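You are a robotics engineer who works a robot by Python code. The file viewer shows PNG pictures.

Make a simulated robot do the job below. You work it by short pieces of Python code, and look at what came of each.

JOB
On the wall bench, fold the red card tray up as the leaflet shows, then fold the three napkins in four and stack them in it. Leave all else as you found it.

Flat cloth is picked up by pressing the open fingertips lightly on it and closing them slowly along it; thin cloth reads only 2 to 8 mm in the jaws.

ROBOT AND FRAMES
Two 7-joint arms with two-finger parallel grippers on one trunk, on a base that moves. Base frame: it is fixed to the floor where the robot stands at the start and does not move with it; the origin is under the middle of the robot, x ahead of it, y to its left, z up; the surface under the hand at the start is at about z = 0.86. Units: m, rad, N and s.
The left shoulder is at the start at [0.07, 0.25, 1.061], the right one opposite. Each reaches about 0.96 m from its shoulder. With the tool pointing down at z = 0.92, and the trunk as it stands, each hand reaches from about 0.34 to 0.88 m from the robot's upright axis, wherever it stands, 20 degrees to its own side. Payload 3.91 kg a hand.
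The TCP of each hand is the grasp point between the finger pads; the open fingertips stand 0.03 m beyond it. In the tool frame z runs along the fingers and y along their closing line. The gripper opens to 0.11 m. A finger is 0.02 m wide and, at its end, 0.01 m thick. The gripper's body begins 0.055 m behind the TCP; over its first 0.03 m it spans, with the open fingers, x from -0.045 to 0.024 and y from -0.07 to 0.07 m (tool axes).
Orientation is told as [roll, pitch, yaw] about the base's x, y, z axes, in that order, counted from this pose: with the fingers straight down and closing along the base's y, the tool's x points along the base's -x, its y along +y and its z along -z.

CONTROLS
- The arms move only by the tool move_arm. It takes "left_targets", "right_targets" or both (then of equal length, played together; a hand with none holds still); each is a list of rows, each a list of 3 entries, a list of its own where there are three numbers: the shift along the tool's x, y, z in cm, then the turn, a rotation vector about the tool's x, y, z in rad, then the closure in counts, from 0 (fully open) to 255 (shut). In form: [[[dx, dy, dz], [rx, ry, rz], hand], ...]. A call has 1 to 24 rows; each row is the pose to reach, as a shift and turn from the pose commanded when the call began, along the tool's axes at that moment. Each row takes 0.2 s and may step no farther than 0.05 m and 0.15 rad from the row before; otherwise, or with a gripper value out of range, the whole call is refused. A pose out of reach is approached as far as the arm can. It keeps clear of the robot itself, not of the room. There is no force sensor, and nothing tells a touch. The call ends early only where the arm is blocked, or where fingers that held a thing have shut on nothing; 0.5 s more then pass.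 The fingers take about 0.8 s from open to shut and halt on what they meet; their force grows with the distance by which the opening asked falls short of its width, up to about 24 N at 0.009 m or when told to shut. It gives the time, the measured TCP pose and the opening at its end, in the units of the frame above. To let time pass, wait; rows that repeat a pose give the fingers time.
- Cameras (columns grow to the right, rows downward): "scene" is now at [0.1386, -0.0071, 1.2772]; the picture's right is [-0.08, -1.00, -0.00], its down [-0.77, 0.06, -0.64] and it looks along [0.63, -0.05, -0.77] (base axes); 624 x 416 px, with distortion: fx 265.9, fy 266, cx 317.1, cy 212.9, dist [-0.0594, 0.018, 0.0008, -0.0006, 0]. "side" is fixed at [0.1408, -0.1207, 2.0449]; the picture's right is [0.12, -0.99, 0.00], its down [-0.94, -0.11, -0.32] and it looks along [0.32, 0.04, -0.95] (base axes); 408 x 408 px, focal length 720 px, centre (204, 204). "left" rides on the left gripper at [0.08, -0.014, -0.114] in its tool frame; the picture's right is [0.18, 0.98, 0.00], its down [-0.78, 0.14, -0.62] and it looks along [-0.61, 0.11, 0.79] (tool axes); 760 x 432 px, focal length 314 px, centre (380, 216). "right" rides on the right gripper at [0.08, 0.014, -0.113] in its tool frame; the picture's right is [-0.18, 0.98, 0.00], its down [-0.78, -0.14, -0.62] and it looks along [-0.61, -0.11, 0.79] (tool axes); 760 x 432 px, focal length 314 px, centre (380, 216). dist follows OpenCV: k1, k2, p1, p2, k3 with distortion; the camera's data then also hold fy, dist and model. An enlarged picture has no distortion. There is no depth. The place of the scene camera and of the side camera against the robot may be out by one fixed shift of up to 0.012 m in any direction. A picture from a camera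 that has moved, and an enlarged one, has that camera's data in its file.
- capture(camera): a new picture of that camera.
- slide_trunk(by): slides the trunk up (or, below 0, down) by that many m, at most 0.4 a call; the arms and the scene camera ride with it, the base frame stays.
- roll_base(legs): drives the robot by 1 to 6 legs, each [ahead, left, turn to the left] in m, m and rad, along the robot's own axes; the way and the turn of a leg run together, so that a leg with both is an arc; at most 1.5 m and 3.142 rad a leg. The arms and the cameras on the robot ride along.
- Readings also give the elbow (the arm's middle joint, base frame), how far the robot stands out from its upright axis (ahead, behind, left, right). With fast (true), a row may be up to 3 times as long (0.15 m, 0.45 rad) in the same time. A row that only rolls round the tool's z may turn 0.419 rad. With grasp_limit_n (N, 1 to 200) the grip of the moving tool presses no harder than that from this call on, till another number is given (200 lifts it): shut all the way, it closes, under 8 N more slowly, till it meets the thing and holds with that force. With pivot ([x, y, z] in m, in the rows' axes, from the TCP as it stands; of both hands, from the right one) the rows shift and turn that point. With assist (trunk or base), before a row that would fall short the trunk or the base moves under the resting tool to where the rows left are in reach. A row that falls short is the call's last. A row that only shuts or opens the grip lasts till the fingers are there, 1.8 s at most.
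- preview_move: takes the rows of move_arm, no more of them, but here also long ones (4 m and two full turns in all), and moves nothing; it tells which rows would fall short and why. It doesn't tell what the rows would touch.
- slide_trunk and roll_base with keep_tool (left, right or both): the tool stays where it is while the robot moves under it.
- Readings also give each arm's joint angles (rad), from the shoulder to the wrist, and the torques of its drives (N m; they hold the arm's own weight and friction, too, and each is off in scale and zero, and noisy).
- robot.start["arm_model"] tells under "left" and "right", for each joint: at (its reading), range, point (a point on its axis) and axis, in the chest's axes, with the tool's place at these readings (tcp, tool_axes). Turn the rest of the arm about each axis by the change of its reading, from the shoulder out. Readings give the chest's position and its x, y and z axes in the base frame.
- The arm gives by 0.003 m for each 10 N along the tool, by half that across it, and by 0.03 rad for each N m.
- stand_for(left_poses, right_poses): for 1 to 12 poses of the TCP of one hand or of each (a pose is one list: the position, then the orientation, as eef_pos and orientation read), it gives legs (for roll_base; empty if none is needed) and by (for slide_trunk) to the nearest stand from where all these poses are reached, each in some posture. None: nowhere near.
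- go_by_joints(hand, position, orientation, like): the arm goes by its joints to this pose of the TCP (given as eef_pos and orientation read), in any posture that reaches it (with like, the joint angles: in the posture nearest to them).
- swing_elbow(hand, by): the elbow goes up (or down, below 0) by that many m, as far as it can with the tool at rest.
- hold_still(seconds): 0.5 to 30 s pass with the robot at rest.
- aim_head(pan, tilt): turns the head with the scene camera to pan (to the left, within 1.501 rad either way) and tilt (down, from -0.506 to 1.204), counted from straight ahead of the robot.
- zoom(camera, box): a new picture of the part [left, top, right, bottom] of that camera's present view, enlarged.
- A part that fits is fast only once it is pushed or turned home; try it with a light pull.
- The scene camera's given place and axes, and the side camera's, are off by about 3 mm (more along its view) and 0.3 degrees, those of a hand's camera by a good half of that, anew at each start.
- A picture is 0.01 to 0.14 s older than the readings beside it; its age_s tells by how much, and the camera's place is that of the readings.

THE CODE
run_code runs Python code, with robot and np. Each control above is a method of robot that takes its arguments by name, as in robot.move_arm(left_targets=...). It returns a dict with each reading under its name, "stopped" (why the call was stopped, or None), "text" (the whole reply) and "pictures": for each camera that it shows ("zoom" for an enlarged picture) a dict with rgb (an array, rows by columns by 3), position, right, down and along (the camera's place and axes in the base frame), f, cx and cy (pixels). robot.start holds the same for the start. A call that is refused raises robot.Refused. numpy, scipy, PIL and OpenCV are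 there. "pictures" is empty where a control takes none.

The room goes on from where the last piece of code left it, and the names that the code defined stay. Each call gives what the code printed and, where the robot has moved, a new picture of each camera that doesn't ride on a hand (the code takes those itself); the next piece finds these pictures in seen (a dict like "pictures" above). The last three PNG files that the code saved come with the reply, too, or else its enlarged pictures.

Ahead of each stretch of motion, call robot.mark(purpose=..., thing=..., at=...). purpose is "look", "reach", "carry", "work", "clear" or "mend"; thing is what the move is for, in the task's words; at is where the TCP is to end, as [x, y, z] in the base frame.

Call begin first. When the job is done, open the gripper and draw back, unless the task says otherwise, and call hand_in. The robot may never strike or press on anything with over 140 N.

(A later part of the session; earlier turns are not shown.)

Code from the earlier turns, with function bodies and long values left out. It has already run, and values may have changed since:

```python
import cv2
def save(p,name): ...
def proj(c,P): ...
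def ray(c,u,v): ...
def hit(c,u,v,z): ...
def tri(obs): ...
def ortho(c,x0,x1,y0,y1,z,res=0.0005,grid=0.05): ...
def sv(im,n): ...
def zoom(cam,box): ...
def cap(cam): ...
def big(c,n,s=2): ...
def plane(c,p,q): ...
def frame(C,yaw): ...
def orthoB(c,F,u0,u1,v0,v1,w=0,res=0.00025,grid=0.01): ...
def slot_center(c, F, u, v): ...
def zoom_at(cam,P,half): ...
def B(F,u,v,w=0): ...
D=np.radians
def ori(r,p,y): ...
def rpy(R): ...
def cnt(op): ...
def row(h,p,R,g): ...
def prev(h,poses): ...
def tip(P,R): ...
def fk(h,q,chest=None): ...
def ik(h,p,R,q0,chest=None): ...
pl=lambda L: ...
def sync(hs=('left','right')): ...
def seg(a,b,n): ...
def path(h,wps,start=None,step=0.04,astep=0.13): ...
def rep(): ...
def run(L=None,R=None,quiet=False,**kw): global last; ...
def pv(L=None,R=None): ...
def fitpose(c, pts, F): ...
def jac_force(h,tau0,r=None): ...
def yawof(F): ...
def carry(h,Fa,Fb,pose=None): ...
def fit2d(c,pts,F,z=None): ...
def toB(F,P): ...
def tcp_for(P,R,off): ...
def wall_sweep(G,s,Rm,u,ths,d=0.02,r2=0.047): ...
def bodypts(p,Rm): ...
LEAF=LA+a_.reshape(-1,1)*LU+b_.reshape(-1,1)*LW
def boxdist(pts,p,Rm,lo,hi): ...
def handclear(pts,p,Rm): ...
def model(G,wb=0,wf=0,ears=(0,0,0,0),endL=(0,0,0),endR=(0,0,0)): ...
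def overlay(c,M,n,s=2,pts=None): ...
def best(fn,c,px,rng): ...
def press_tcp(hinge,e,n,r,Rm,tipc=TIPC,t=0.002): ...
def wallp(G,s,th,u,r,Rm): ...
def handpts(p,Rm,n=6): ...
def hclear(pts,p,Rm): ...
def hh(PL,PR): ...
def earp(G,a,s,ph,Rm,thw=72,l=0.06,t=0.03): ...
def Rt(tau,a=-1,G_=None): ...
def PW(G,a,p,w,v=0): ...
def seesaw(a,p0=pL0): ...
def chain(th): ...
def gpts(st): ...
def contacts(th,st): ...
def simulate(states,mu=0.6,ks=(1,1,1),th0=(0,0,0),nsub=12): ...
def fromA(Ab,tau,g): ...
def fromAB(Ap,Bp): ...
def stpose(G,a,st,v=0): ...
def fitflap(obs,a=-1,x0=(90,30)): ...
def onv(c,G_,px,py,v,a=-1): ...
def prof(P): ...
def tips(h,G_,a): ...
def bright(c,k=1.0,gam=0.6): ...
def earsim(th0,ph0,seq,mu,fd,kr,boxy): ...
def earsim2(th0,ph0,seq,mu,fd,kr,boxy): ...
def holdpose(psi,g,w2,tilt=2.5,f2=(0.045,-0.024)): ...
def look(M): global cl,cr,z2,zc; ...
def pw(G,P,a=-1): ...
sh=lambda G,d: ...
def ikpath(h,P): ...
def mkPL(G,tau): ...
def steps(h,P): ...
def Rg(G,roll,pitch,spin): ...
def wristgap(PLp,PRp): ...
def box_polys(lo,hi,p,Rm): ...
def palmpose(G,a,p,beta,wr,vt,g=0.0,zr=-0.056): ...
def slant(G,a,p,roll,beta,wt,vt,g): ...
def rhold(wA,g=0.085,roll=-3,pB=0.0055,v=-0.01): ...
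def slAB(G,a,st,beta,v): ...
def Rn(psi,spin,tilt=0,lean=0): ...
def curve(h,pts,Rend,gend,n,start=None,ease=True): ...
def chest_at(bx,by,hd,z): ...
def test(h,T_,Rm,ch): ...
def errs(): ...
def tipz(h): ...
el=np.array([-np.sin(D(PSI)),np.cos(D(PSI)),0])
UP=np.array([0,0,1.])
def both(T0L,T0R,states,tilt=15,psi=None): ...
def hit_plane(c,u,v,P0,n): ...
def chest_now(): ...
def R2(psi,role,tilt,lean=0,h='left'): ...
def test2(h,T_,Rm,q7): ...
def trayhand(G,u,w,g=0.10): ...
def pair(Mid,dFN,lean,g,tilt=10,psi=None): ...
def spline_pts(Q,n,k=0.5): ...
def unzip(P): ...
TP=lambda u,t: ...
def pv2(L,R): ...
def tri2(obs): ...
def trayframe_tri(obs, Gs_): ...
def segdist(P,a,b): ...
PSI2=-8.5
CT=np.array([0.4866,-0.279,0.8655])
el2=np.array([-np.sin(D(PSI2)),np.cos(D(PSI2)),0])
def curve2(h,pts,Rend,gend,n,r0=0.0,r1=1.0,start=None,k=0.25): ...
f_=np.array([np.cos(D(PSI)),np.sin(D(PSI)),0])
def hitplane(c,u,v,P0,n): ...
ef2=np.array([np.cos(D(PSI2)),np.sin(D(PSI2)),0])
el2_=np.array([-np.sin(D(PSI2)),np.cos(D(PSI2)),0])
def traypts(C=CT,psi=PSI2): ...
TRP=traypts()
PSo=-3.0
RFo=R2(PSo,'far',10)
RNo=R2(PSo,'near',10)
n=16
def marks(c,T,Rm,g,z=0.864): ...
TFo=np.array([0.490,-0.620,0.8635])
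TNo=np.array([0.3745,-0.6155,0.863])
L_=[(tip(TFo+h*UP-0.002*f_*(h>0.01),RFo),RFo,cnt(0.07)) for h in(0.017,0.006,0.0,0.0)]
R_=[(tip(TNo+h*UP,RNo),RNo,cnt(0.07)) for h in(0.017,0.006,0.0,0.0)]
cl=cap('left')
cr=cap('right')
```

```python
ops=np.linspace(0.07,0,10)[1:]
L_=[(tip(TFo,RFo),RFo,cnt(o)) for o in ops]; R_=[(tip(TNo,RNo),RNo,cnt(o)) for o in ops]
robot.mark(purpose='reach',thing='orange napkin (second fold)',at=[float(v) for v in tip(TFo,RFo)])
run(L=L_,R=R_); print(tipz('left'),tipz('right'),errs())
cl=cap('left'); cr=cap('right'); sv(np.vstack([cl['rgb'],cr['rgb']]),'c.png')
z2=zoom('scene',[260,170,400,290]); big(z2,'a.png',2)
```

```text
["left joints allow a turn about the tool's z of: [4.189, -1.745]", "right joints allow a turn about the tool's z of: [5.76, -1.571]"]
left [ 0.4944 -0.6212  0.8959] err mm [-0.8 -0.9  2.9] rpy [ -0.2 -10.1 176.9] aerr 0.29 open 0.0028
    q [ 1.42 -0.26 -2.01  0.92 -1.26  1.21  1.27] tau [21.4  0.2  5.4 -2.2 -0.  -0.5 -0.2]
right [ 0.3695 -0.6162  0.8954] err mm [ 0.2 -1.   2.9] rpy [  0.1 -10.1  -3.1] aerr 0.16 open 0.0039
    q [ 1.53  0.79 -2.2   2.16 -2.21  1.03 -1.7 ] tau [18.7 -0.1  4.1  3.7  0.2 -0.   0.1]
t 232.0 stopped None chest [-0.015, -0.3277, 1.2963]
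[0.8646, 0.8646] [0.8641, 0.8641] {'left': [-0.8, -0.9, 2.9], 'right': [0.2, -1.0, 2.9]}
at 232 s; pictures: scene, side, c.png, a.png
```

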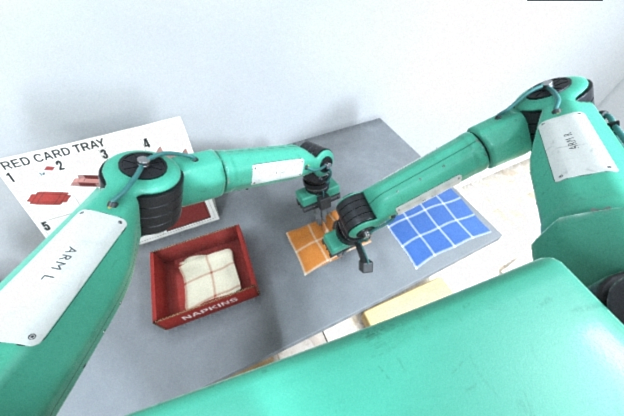

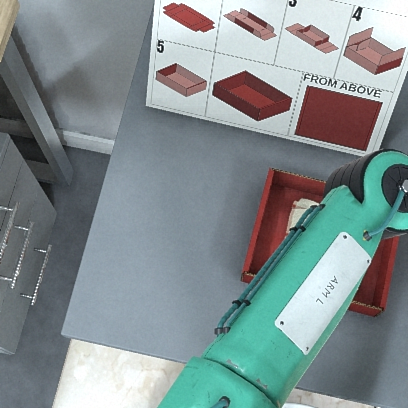

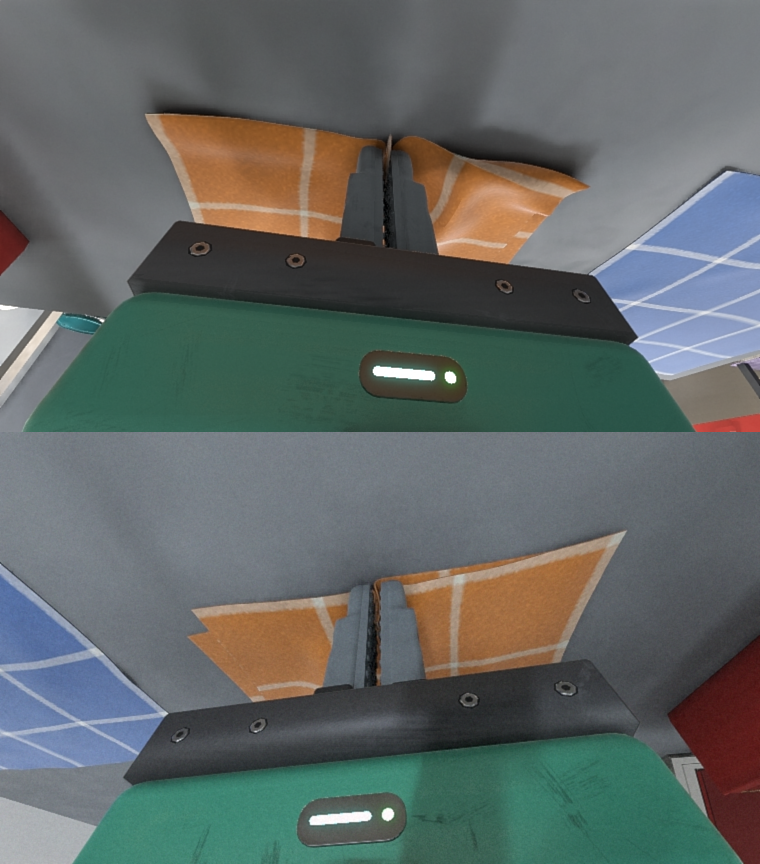

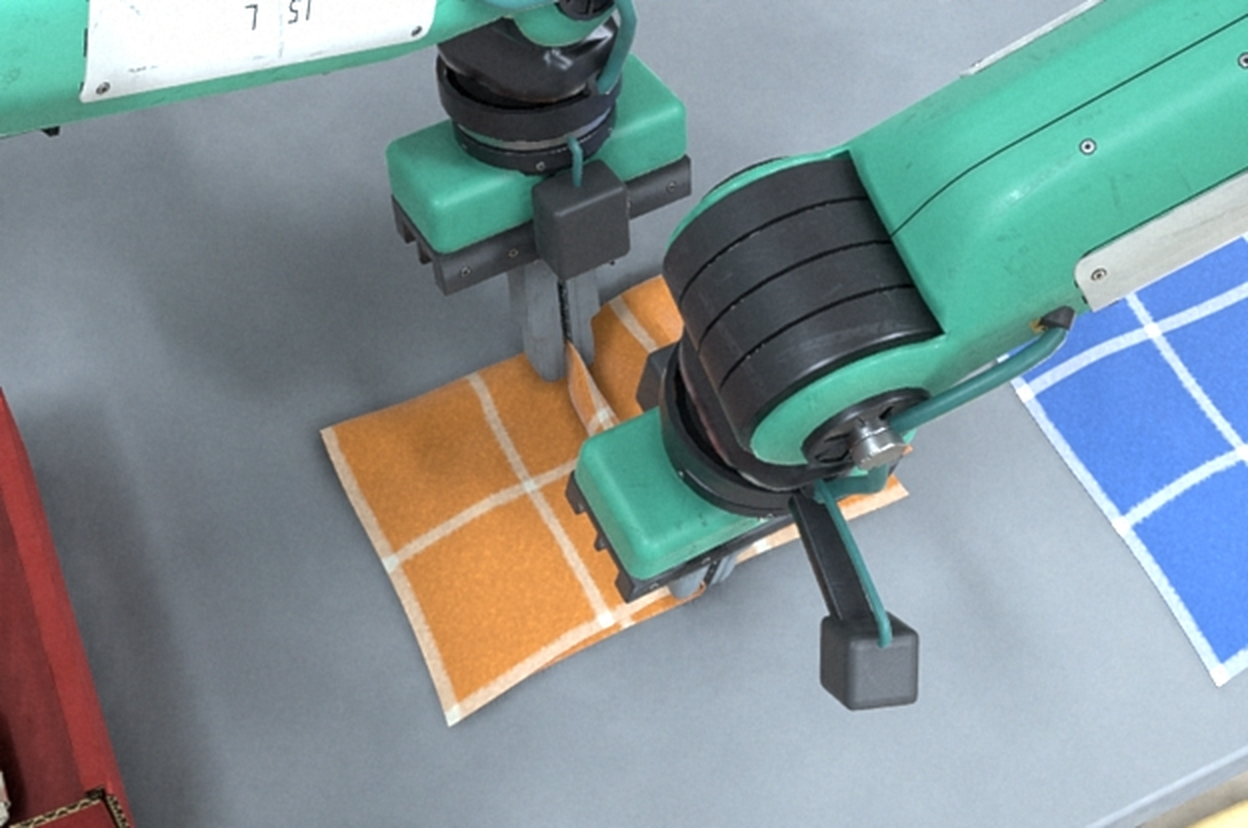

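```python
zt=zoom('scene',[135,210,275,340]); 
print(el,el2,CT)
M={'top':np.array([CT+u*el2_+v*ef2+0.0635*UP for u,v in((0.106,0.0915),(-0.106,0.0915),(-0.106,-0.0915),(0.106,-0.0915))])}
overlay(zt,M,'a.png',2)
el=el2_
Mid0=(TFo+TNo)/2; dist=np.linalg.norm((TFo-TNo)[:2])
dFo=lambda psi: dist*np.array([np.cos(D(psi)),np.sin(D(psi)),0])+np.array([0,0,0.0005])
print(dist,np.degrees(np.arctan2((TFo-TNo)[1],(TFo-TNo)[0])))
for lean in(-15,-20,-25):
  for u in (0.036,0.043):
    a,b=pair(TP(u,0.024),dFo(PSI2),lean,0,psi=PSI2)
    print(lean,u,robot.preview_move(left_targets=[row('left',a[0],a[1],255)],right_targets=[row('right',b[0],b[1],255)])['text'][:300])
```

```text
[0.11320321 0.99357186 0.        ] [0.14780941 0.98901586 0.        ] [ 0.4866 -0.279   0.8655]
0.1155876290958509 -2.2311746080312256
-15 0.036 every row is in reach
-15 0.043 every row is in reach
-20 0.036 every row is in reach
-20 0.043 every row is in reach
-25 0.036 every row is in reach
-25 0.043 every row is in reach
at 232 s; pictures: scene, side, a.png
```

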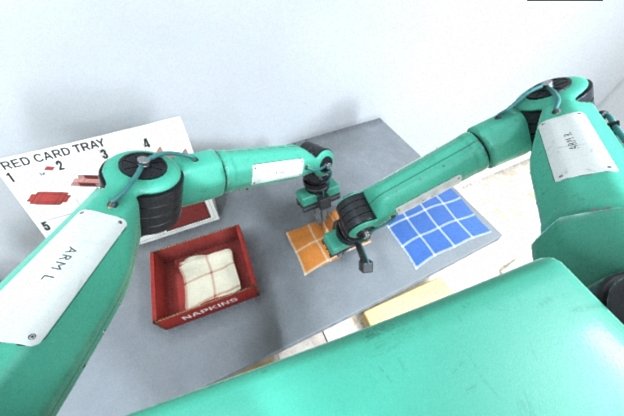

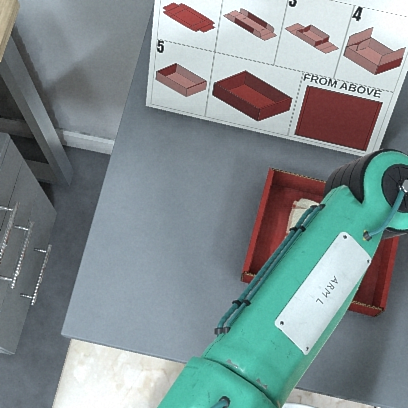

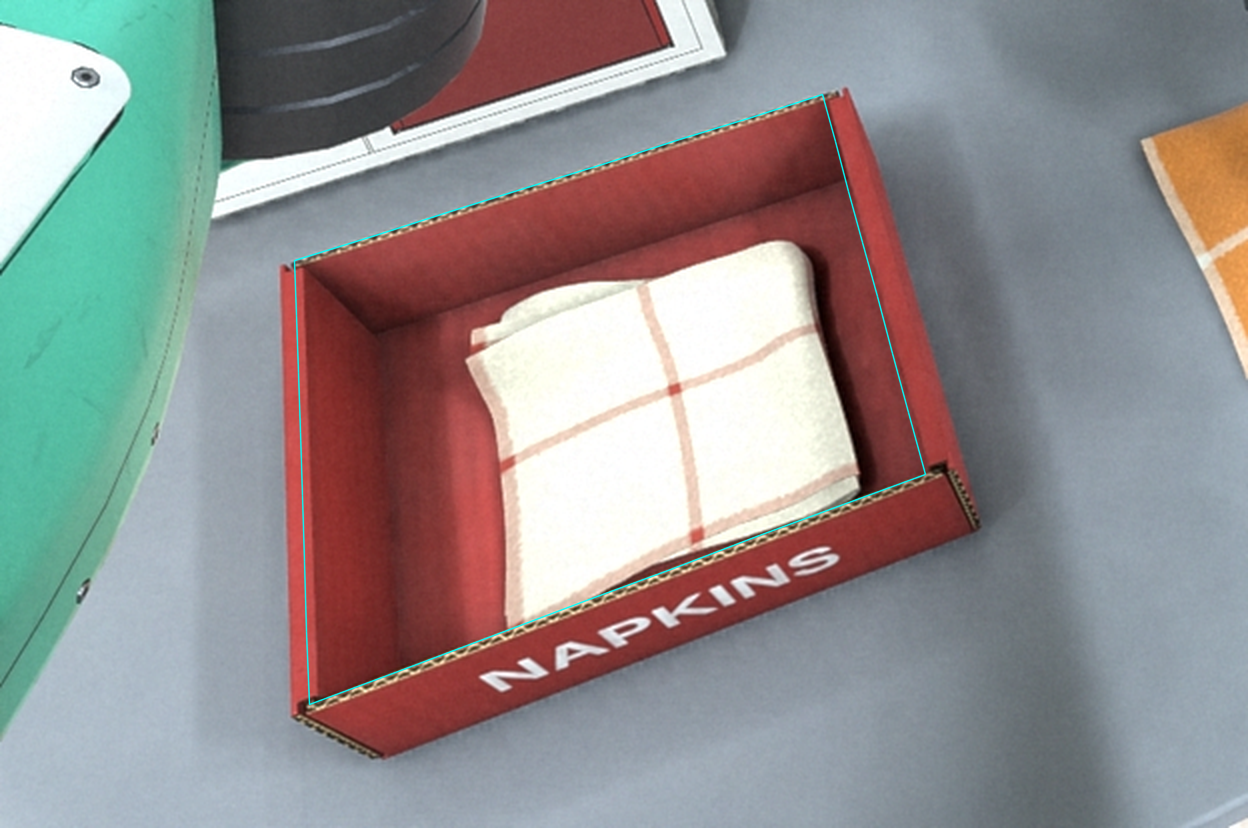

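```python
Q=[Mid0,Mid0+0.045*UP+0.002*el,Mid0+0.10*UP+0.012*el+0.003*ef2,Mid0+0.155*UP+0.05*el+0.008*ef2,TP(-0.21,0.192),TP(-0.15,0.198)]
n=14
S=spline_pts(Q,n,k=0.7)
P=[]
for i,M_ in enumerate(S):
    a=np.clip(((i+1)/n-0.3)/0.7,0,1); ps=PSo+(PSI2-PSo)*a
    P.append(pair(M_,dFo(ps+0.8*(1-a))*(1+0.015*min(1,(i+1)/4)),0,0,psi=ps))
L_,R_=unzip(P)
print(steps('left',L_),steps('right',R_),hh(L_,R_).min()); pv2(L_,R_)
print(min(handclear(LEAF,p,Rm) for p,Rm,g in L_))
robot.mark(purpose='carry',thing='orange napkin',at=[float(v) for v in pair(TP(0.04,0.024),dFo(PSI2),-22,0,psi=PSI2)[0][0]])
run(L=L_,R=R_)
cl=cap('left'); cr=cap('right'); sv(np.vstack([cl['rgb'],cr['rgb']]),'c.png')
z2=zoom('scene',[170,150,370,330]); big(z2,'a.png',2)
```

```text
(np.float64(0.039), 0.01) (np.float64(0.04), 0.01) 0.057
14 every row is in reach
0.1582296324872048
["left joints allow a turn about the tool's z of: [4.189, -2.094]", "right joints allow a turn about the tool's z of: [4.363, -1.571]"]
left [ 0.5261 -0.4359  1.0934] err mm [-1.5  0.9  0.1] rpy [  0.2 -10.2 171.6] aerr 0.33 open 0.0028
    q [ 1.79  0.28 -1.9   1.59 -1.18  1.35  1.27] tau [24.7  3.7  9.3 -4.3 -0.4 -0.4 -0. ]
right [ 0.4011 -0.4178  1.093 ] err mm [-0.2  0.1  0.2] rpy [  0.  -10.1  -8.6] aerr 0.13 open 0.0039
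    q [ 1.83  0.32 -1.85  2.14 -1.65  1.31 -1.37] tau [25.5 -1.1  7.3  2.1  1.  -0.2 -0. ]
t 235.4 stopped None chest [-0.0131, -0.3265, 1.2951]
at 236 s; pictures: scene, side, c.png, a.png
```

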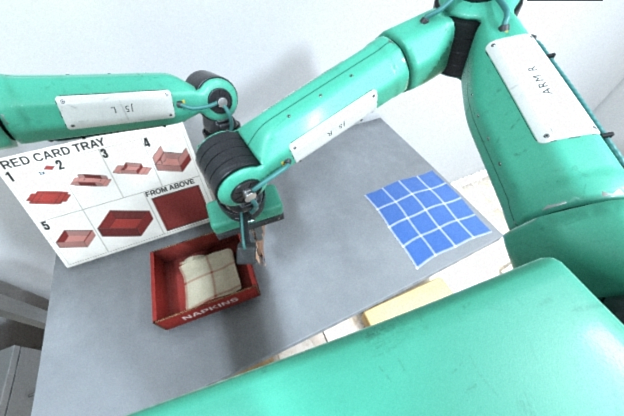

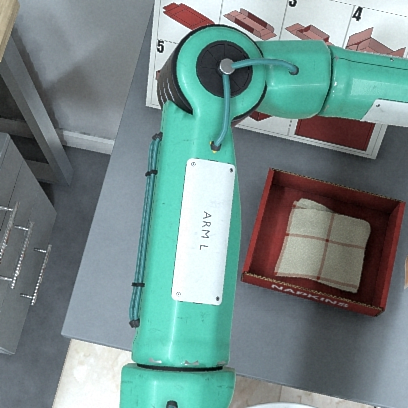

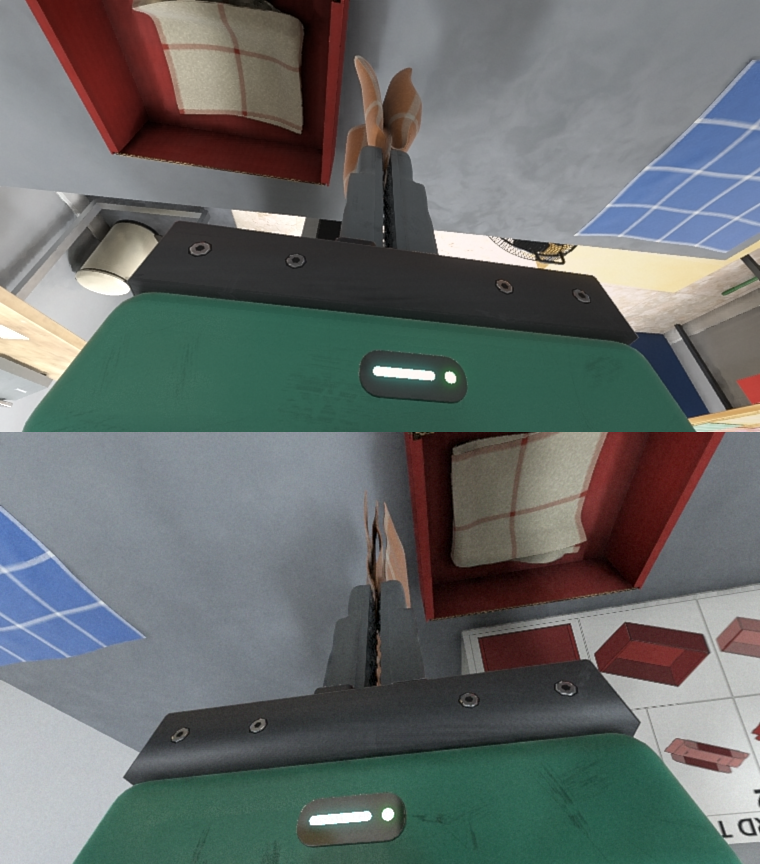

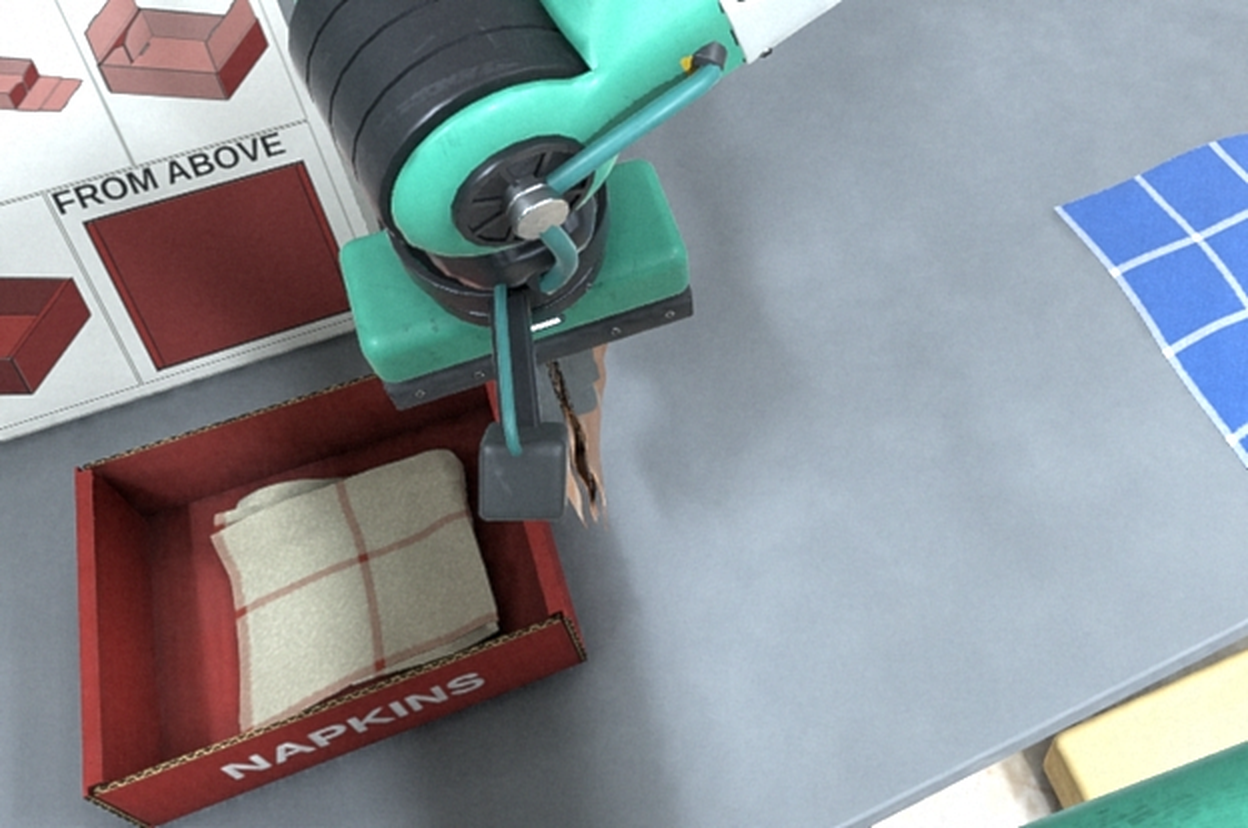

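```python
def tri2(ca,pa,cb,pb):
    da=ray(ca,*pa); db=ray(cb,*pb); A=np.array([da,-db]).T
    s=np.linalg.lstsq(A,cb['position']-ca['position'],rcond=None)[0]
    Pa=ca['position']+s[0]*da; Pb=cb['position']+s[1]*db
    return (Pa+Pb)/2,np.linalg.norm(Pa-Pb)
def uvt(P): d=np.array(P)-CT; return np.array([d@el,d@ef2,d[2]]).round(4)
for pa,pb in [((366,60),(605/2,525/2)),((385,69),(587/2,525/2)),((378,70),(595/2,520/2))]:
    P,e=tri2(cr,pa,z2,pb); print(uvt(P),round(e,4))
for p in [(357,56),(411,68)]:
    for t in (0.08,0.09,0.1): print(p,uvt(hit(cl,*p,CT[2]+t)))
for p in [(366,60),(385,69)]:
    for t in (0.08,0.09): print(p,uvt(hit(cr,*p,CT[2]+t)))
```

```text
[-0.1494 -0.0953  0.1466] 0.0031
[-0.1409 -0.0739  0.1122] 0.003
[-0.1453 -0.079   0.1238] 0.0026
(357, 56) [-0.127   0.0622  0.08  ]
(357, 56) [-0.1273  0.0662  0.09  ]
(357, 56) [-0.1276  0.0702  0.1   ]
(411, 68) [-0.1689  0.0613  0.08  ]
(411, 68) [-0.1675  0.0654  0.09  ]
(411, 68) [-0.1661  0.0694  0.1   ]
(366, 60) [-0.1561 -0.0689  0.08  ]
(366, 60) [-0.1553 -0.0727  0.09  ]
(385, 69) [-0.1432 -0.0596  0.08  ]
(385, 69) [-0.1429 -0.0638  0.09  ]
at 236 s; pictures: none, as the robot has not moved
```

```python
ENT=[(-0.132,0.198,0),(-0.105,0.197,0),(-0.080,0.190,-1),(-0.067,0.173,-2),(-0.066,0.153,-4),(-0.068,0.135,-6),(-0.068,0.121,-9)]
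LAY=[(-0.058,0.111,-12),(-0.042,0.101,-15),(-0.022,0.087,-18),(-0.003,0.071,-20),(0.014,0.055,-22),(0.028,0.041,-24),(0.038,0.030,-25),(0.042,0.025,-25)]
dd=dFo(PSI2)*1.015
L_,R_=unzip([pair(TP(u,t),dd,ln,0,psi=PSI2) for u,t,ln in ENT+LAY])
print(steps('left',L_),steps('right',R_),hh(L_,R_).min()); pv2(L_,R_)
print([round(float(handclear(TRP,p,Rm)),3) for p,Rm,g in L_]); print([round(float(handclear(TRP,p,Rm)),3) for p,Rm,g in R_])
print(ikpath('right',R_)[[0,6,10,-1]].round(2)); print(ikpath('left',L_)[[0,6,10,-1]].round(2))
print(min(handclear(LEAF,p,Rm) for p,Rm,g in L_))
```

```text
(np.float64(0.027), 0.052) (np.float64(0.027), 0.052) 0.058
15 every row is in reach
[0.214, 0.213, 0.205, 0.186, 0.164, 0.143, 0.125, 0.111, 0.096, 0.077, 0.058, 0.039, 0.024, 0.017, 0.014]
[0.213, 0.212, 0.204, 0.186, 0.163, 0.143, 0.124, 0.11, 0.096, 0.077, 0.058, 0.038, 0.024, 0.017, 0.014]
[[ 1.82  0.27 -1.84  2.11 -1.64  1.31 -1.37]
 [ 1.72 -0.02 -1.95  1.87 -1.68  1.36 -1.31]
 [ 1.62 -0.31 -2.02  1.54 -1.61  1.48 -1.38]
 [ 1.06 -0.35 -1.65  1.27 -2.24  1.96 -1.62]]
[[ 1.8   0.31 -1.91  1.6  -1.19  1.35  1.25]
 [ 1.67  0.52 -1.95  1.71 -1.29  1.15  1.12]
 [ 1.54  0.74 -1.94  1.74 -1.28  1.    0.87]
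 [ 1.43  0.84 -1.92  1.68 -1.23  0.93  0.65]]
0.045216491247336156
at 236 s; pictures: scene, side
```

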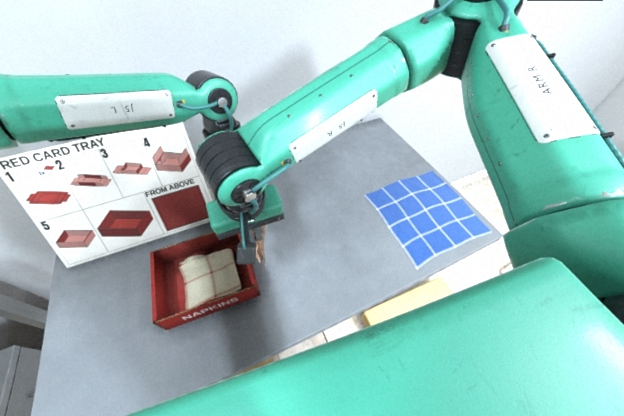

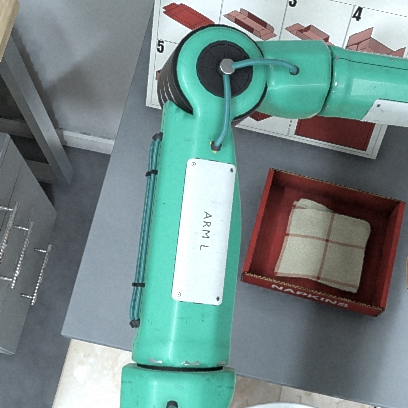

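```python
run(L=L_[:7],R=R_[:7])
cl=cap('left'); cr=cap('right'); sv(np.vstack([cl['rgb'],cr['rgb']]),'c.png')
z2=zoom('scene',[135,200,285,340]); big(z2,'a.png',2)
zs=zoom('side',[230,150,408,328]); big(zs,'b.png',2)
```

```text
["left joints allow a turn about the tool's z of: [4.014, -2.094]", "right joints allow a turn about the tool's z of: [4.363, -1.571]"]
left [ 0.539  -0.3488  1.0163] err mm [-1.4  2.3  0.4] rpy [  9.2 -10.2 170. ] aerr 0.35 open 0.0028
    q [ 1.68  0.53 -1.96  1.73 -1.29  1.15  1.13] tau [24.5  2.   9.3 -3.6 -0.6 -0.8 -0.1]
right [ 0.4143 -0.3314  1.0154] err mm [ 0.2  0.8 -0. ] rpy [ -9.4 -10.2  -6.8] aerr 0.43 open 0.0037
    q [ 1.72 -0.03 -1.95  1.88 -1.68  1.36 -1.3 ] tau [25.4 -0.   8.   2.6  1.2 -0.2  0. ]
t 238.1 stopped None chest [-0.0128, -0.3252, 1.2965]
at 238 s; pictures: scene, side, c.png, a.png, b.png
```

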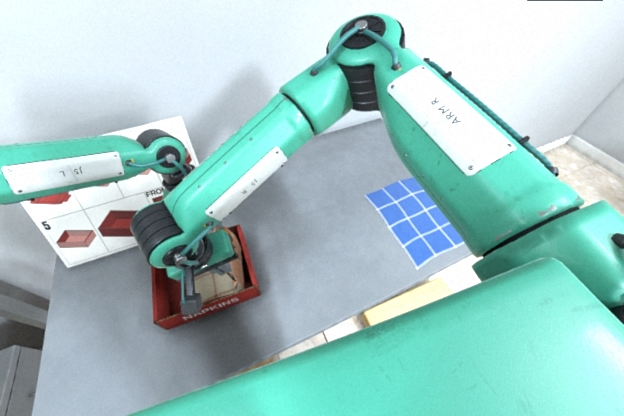

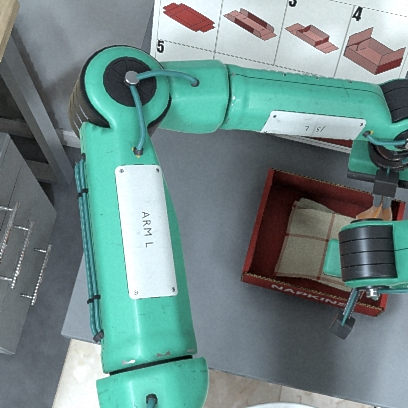

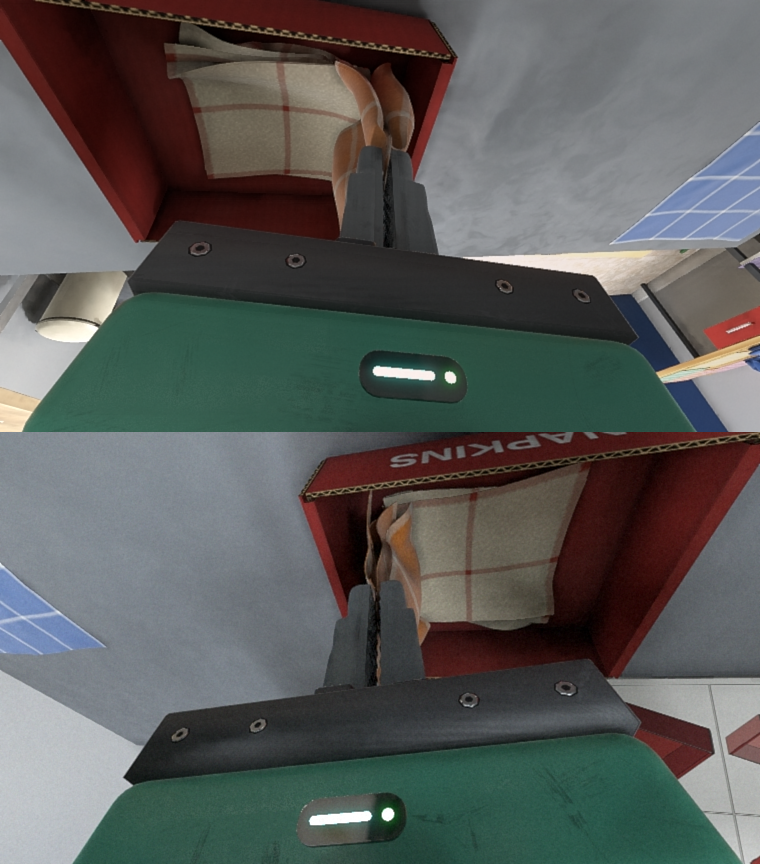

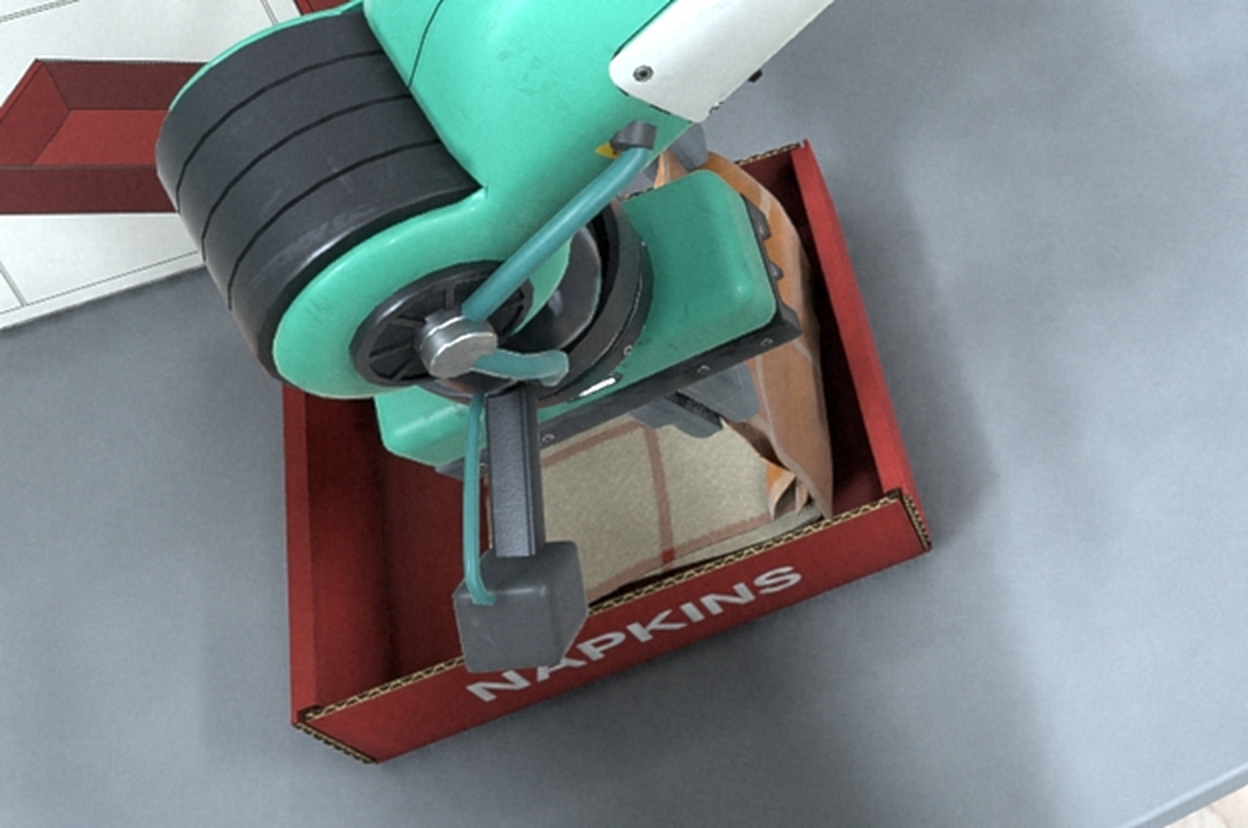

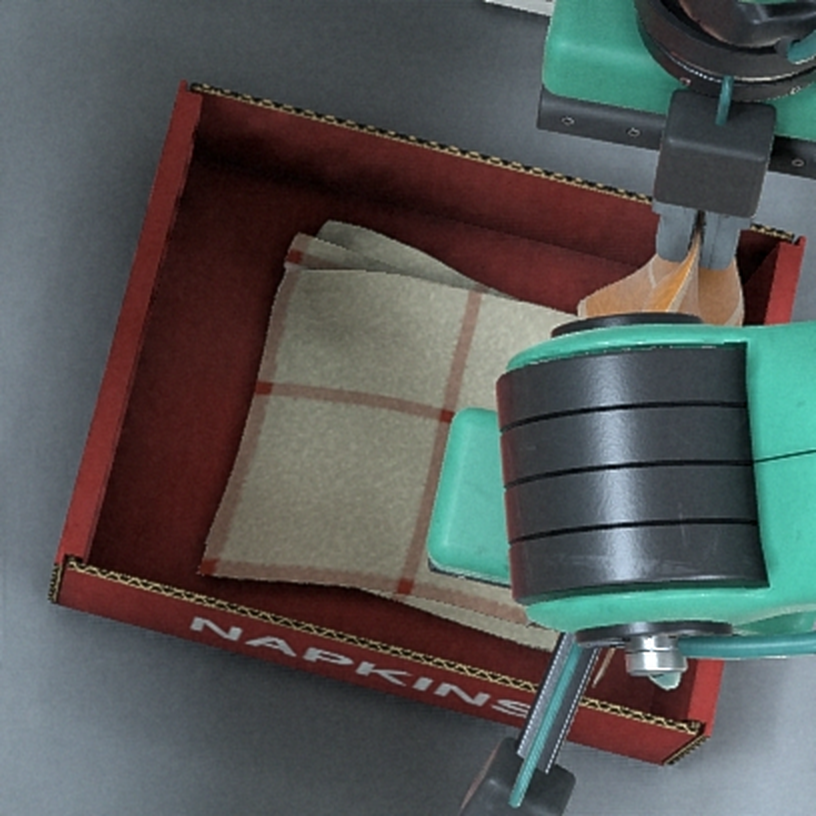

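```python
zl=zoom('left',[280,30,470,210]); zr=zoom('right',[310,30,480,220])
def gam(im,g=0.6): return (255*(im/255.)**g).astype(np.uint8)
sv(np.vstack([gam(zl['rgb']),gam(zr['rgb'])]),'a.png')
P,e=tri2(cl,(335,62),zs,(578/2,305/2)); print(uvt(P),e)
for nm,p in dict(Lfar=(335,62),Rfar=(388,64),bulge=(332,170)).items():
    print(nm,[uvt(hit(cl,*p,CT[2]+t)).tolist() for t in(0.005,0.02)])
for nm,p in dict(Rnear=(371,58),Lnear=(409,72),mid=(390,75),Lfar=(430,192)).items():
    print(nm,[uvt(hit(cr,*p,CT[2]+t)).tolist() for t in(0.005,0.02)])
```

```text
[-0.0459  0.0614  0.015 ] 0.001109539499551412
Lfar [[-0.046, 0.0572, 0.005], [-0.0451, 0.0636, 0.02]]
Rfar [[-0.0858, 0.0608, 0.005], [-0.0824, 0.067, 0.02]]
bulge [[-0.0506, -0.048, 0.005], [-0.0494, -0.035, 0.02]]
Rnear [[-0.0881, -0.0688, 0.005], [-0.0847, -0.0747, 0.02]]
Lnear [[-0.0611, -0.055, 0.005], [-0.0594, -0.0618, 0.02]]
mid [[-0.0759, -0.0544, 0.005], [-0.0732, -0.0612, 0.02]]
Lfar [[-0.0526, 0.0741, 0.005], [-0.0514, 0.0593, 0.02]]
at 238 s; pictures: a.png
```

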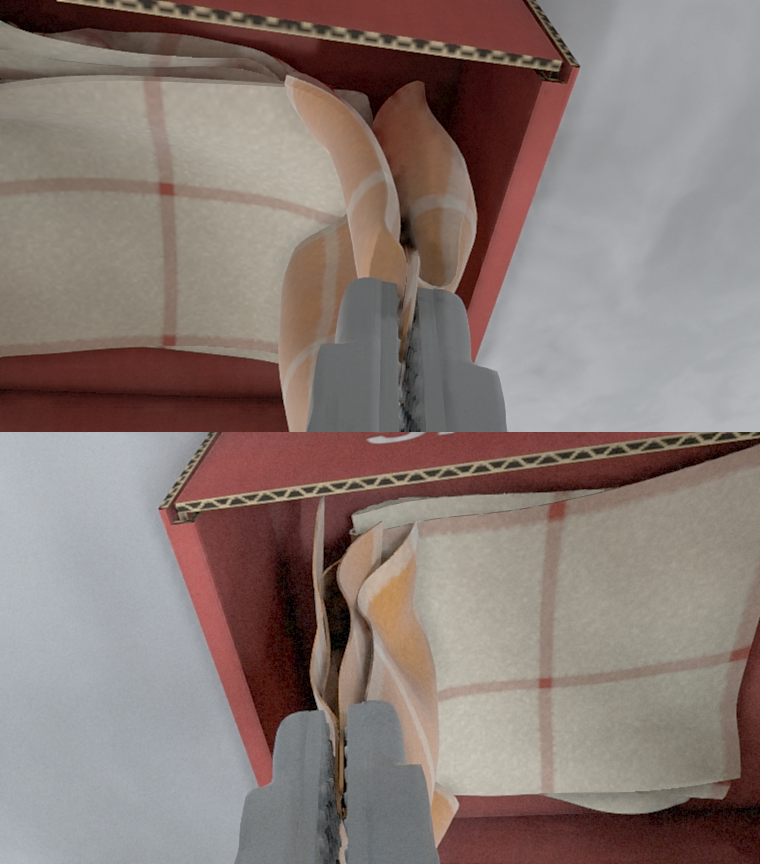

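```python
LAY=[(-0.052,0.122,-12),(-0.032,0.118,-15),(-0.012,0.108,-18),(0.006,0.093,-20),(0.021,0.075,-22),(0.033,0.055,-24),(0.040,0.037,-25),(0.043,0.026,-25)]
L_,R_=unzip([pair(TP(u,t),dd,ln,0,psi=PSI2) for u,t,ln in LAY])
print([round(float(handclear(TRP,p,Rm)),3) for p,Rm,g in L_])
t_=robot.preview_move(left_targets=[row('left',p,Rm,255) for p,Rm,g in L_],right_targets=[row('right',p,Rm,255) for p,Rm,g in R_])['text']; print(t_)
if 'every row' in t_:
    run(L=L_,R=R_)
cl=cap('left'); cr=cap('right'); sv(np.vstack([gam(cl['rgb'],0.75),gam(cr['rgb'],0.75)]),'c.png')
z2=zoom('scene',[135,200,285,340]); big(z2,'a.png',2)
zs=zoom('side',[230,150,408,328]); big(zs,'b.png',2)
```

```text
[0.122, 0.113, 0.098, 0.08, 0.059, 0.039, 0.024, 0.016]
every row is in reach
["left joints allow a turn about the tool's z of: [3.665, -2.618]", "right joints allow a turn about the tool's z of: [2.094, -0.524]"]
left [ 0.556  -0.231   0.9186] err mm [-2.   2.6  0.1] rpy [ 25.5  -9.5 166.9] aerr 0.57 open 0.0028
    q [ 1.44  0.85 -1.93  1.7  -1.23  0.93  0.65] tau [21.8  3.3 10.1 -0.8  0.1 -1.3  0. ]
right [ 0.4317 -0.2133  0.9188] err mm [0.1 1.4 0.8] rpy [-25.4  -9.2  -4. ] aerr 0.28 open 0.0037
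    q [ 1.26 -0.39 -1.86  1.28 -1.94  1.78 -1.51] tau [22.5 -7.8  7.2  5.   1.1  0.1 -0. ]
t 241.4 stopped None chest [-0.0128, -0.3234, 1.2954]
at 241 s; pictures: scene, side, c.png, a.png, b.png
```

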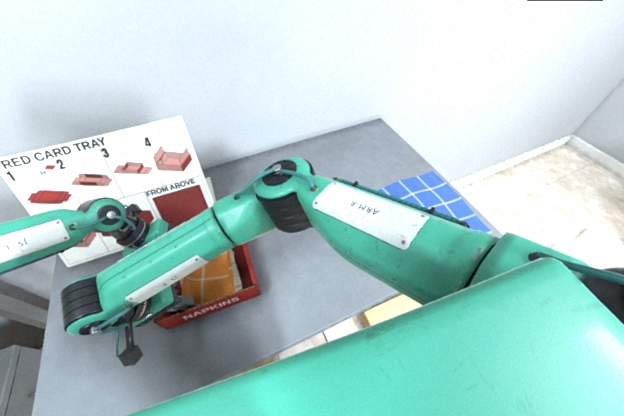

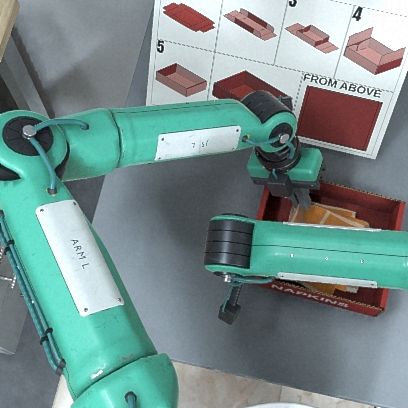

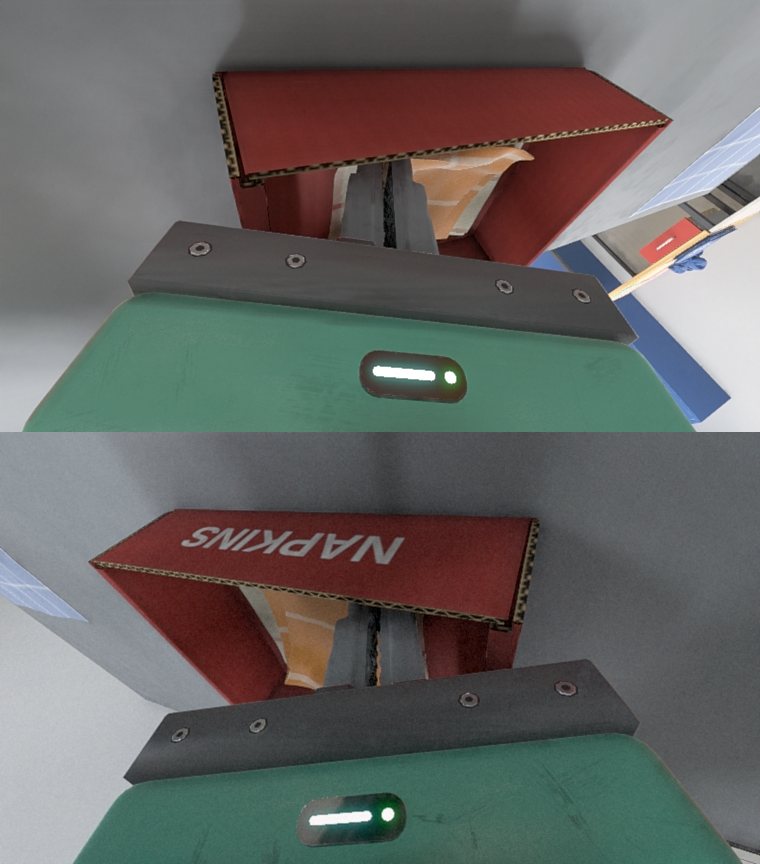

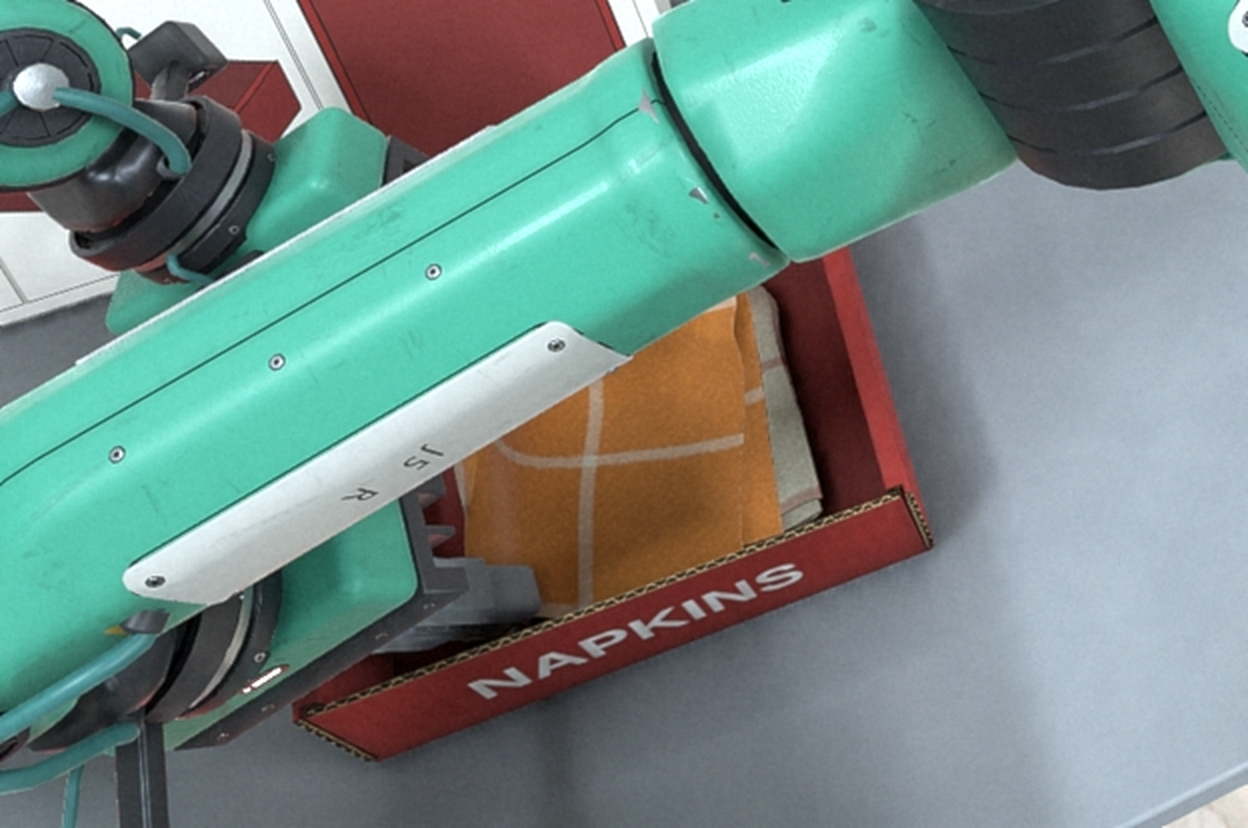

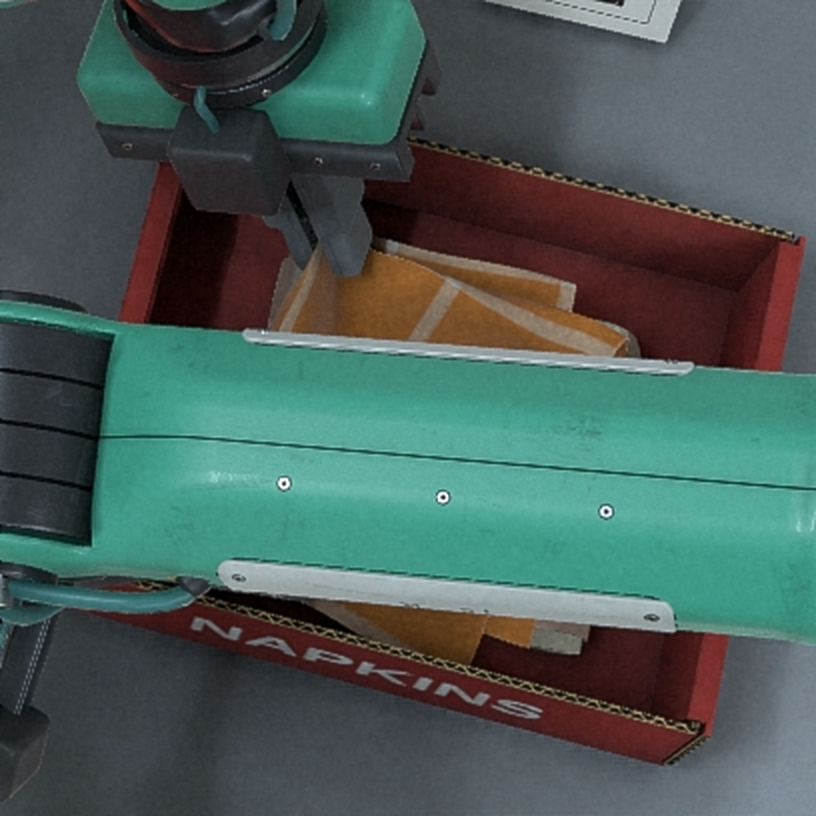

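```python
REL=[(0.043,0.027,-25,0.012),(0.045,0.032,-25,0.016),(0.052,0.048,-24,0.017),(0.057,0.070,-21,0.018),(0.054,0.095,-15,0.024),(0.040,0.120,-8,0.032)]
L_,R_=unzip([pair(TP(u,t),dd,ln,g,psi=PSI2) for u,t,ln,g in REL])
print([round(float(handclear(TRP,p,Rm)),3) for p,Rm,g in L_],[round(float(handclear(LEAF,p,Rm)),3) for p,Rm,g in L_])
t_=robot.preview_move(left_targets=[row('left',p,Rm,255) for p,Rm,g in L_],right_targets=[row('right',p,Rm,255) for p,Rm,g in R_])['text']; print(t_)
if 'every row' in t_ and min(handclear(LEAF,p,Rm) for p,Rm,g in L_)>0.025:
    robot.mark(purpose='clear',thing='orange napkin',at=[float(v) for v in L_[-1][0]])
    run(L=L_,R=R_)
cl=cap('left'); cr=cap('right'); sv(np.vstack([gam(cl['rgb'],0.75),gam(cr['rgb'],0.75)]),'c.png')
z2=zoom('scene',[135,200,285,340]); big(z2,'a.png',2)
zs=zoom('side',[230,150,408,328]); big(zs,'b.png',2)
```

```text
[0.017, 0.022, 0.04, 0.065, 0.094, 0.125] [0.046, 0.049, 0.058, 0.071, 0.087, 0.104]
every row is in reach
["left joints allow a turn about the tool's z of: [4.014, -2.269]", "right joints allow a turn about the tool's z of: [4.538, -1.571]"]
left [ 0.5561 -0.246   1.0153] err mm [-0.2 -1.2  0.3] rpy [  8.   -9.9 170.2] aerr 0.16 open 0.0317
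    q [ 1.7   0.75 -1.98  1.8  -1.32  1.2   0.99] tau [19.9  0.4  9.  -0.3  0.4 -0.3 -0. ]
right [ 0.4289 -0.2267  1.0136] err mm [-1.1 -0.8 -0.9] rpy [-8.2 -9.8 -7. ] aerr 0.16 open 0.0317
    q [ 1.36 -0.2  -1.64  1.61 -1.93  1.72 -1.41] tau [26.5 -3.3  7.8  2.9 -0.1  0.1 -0. ]
t 244.0 stopped None chest [-0.0128, -0.3244, 1.2948]
at 244 s; pictures: scene, side, c.png, a.png, b.png
```

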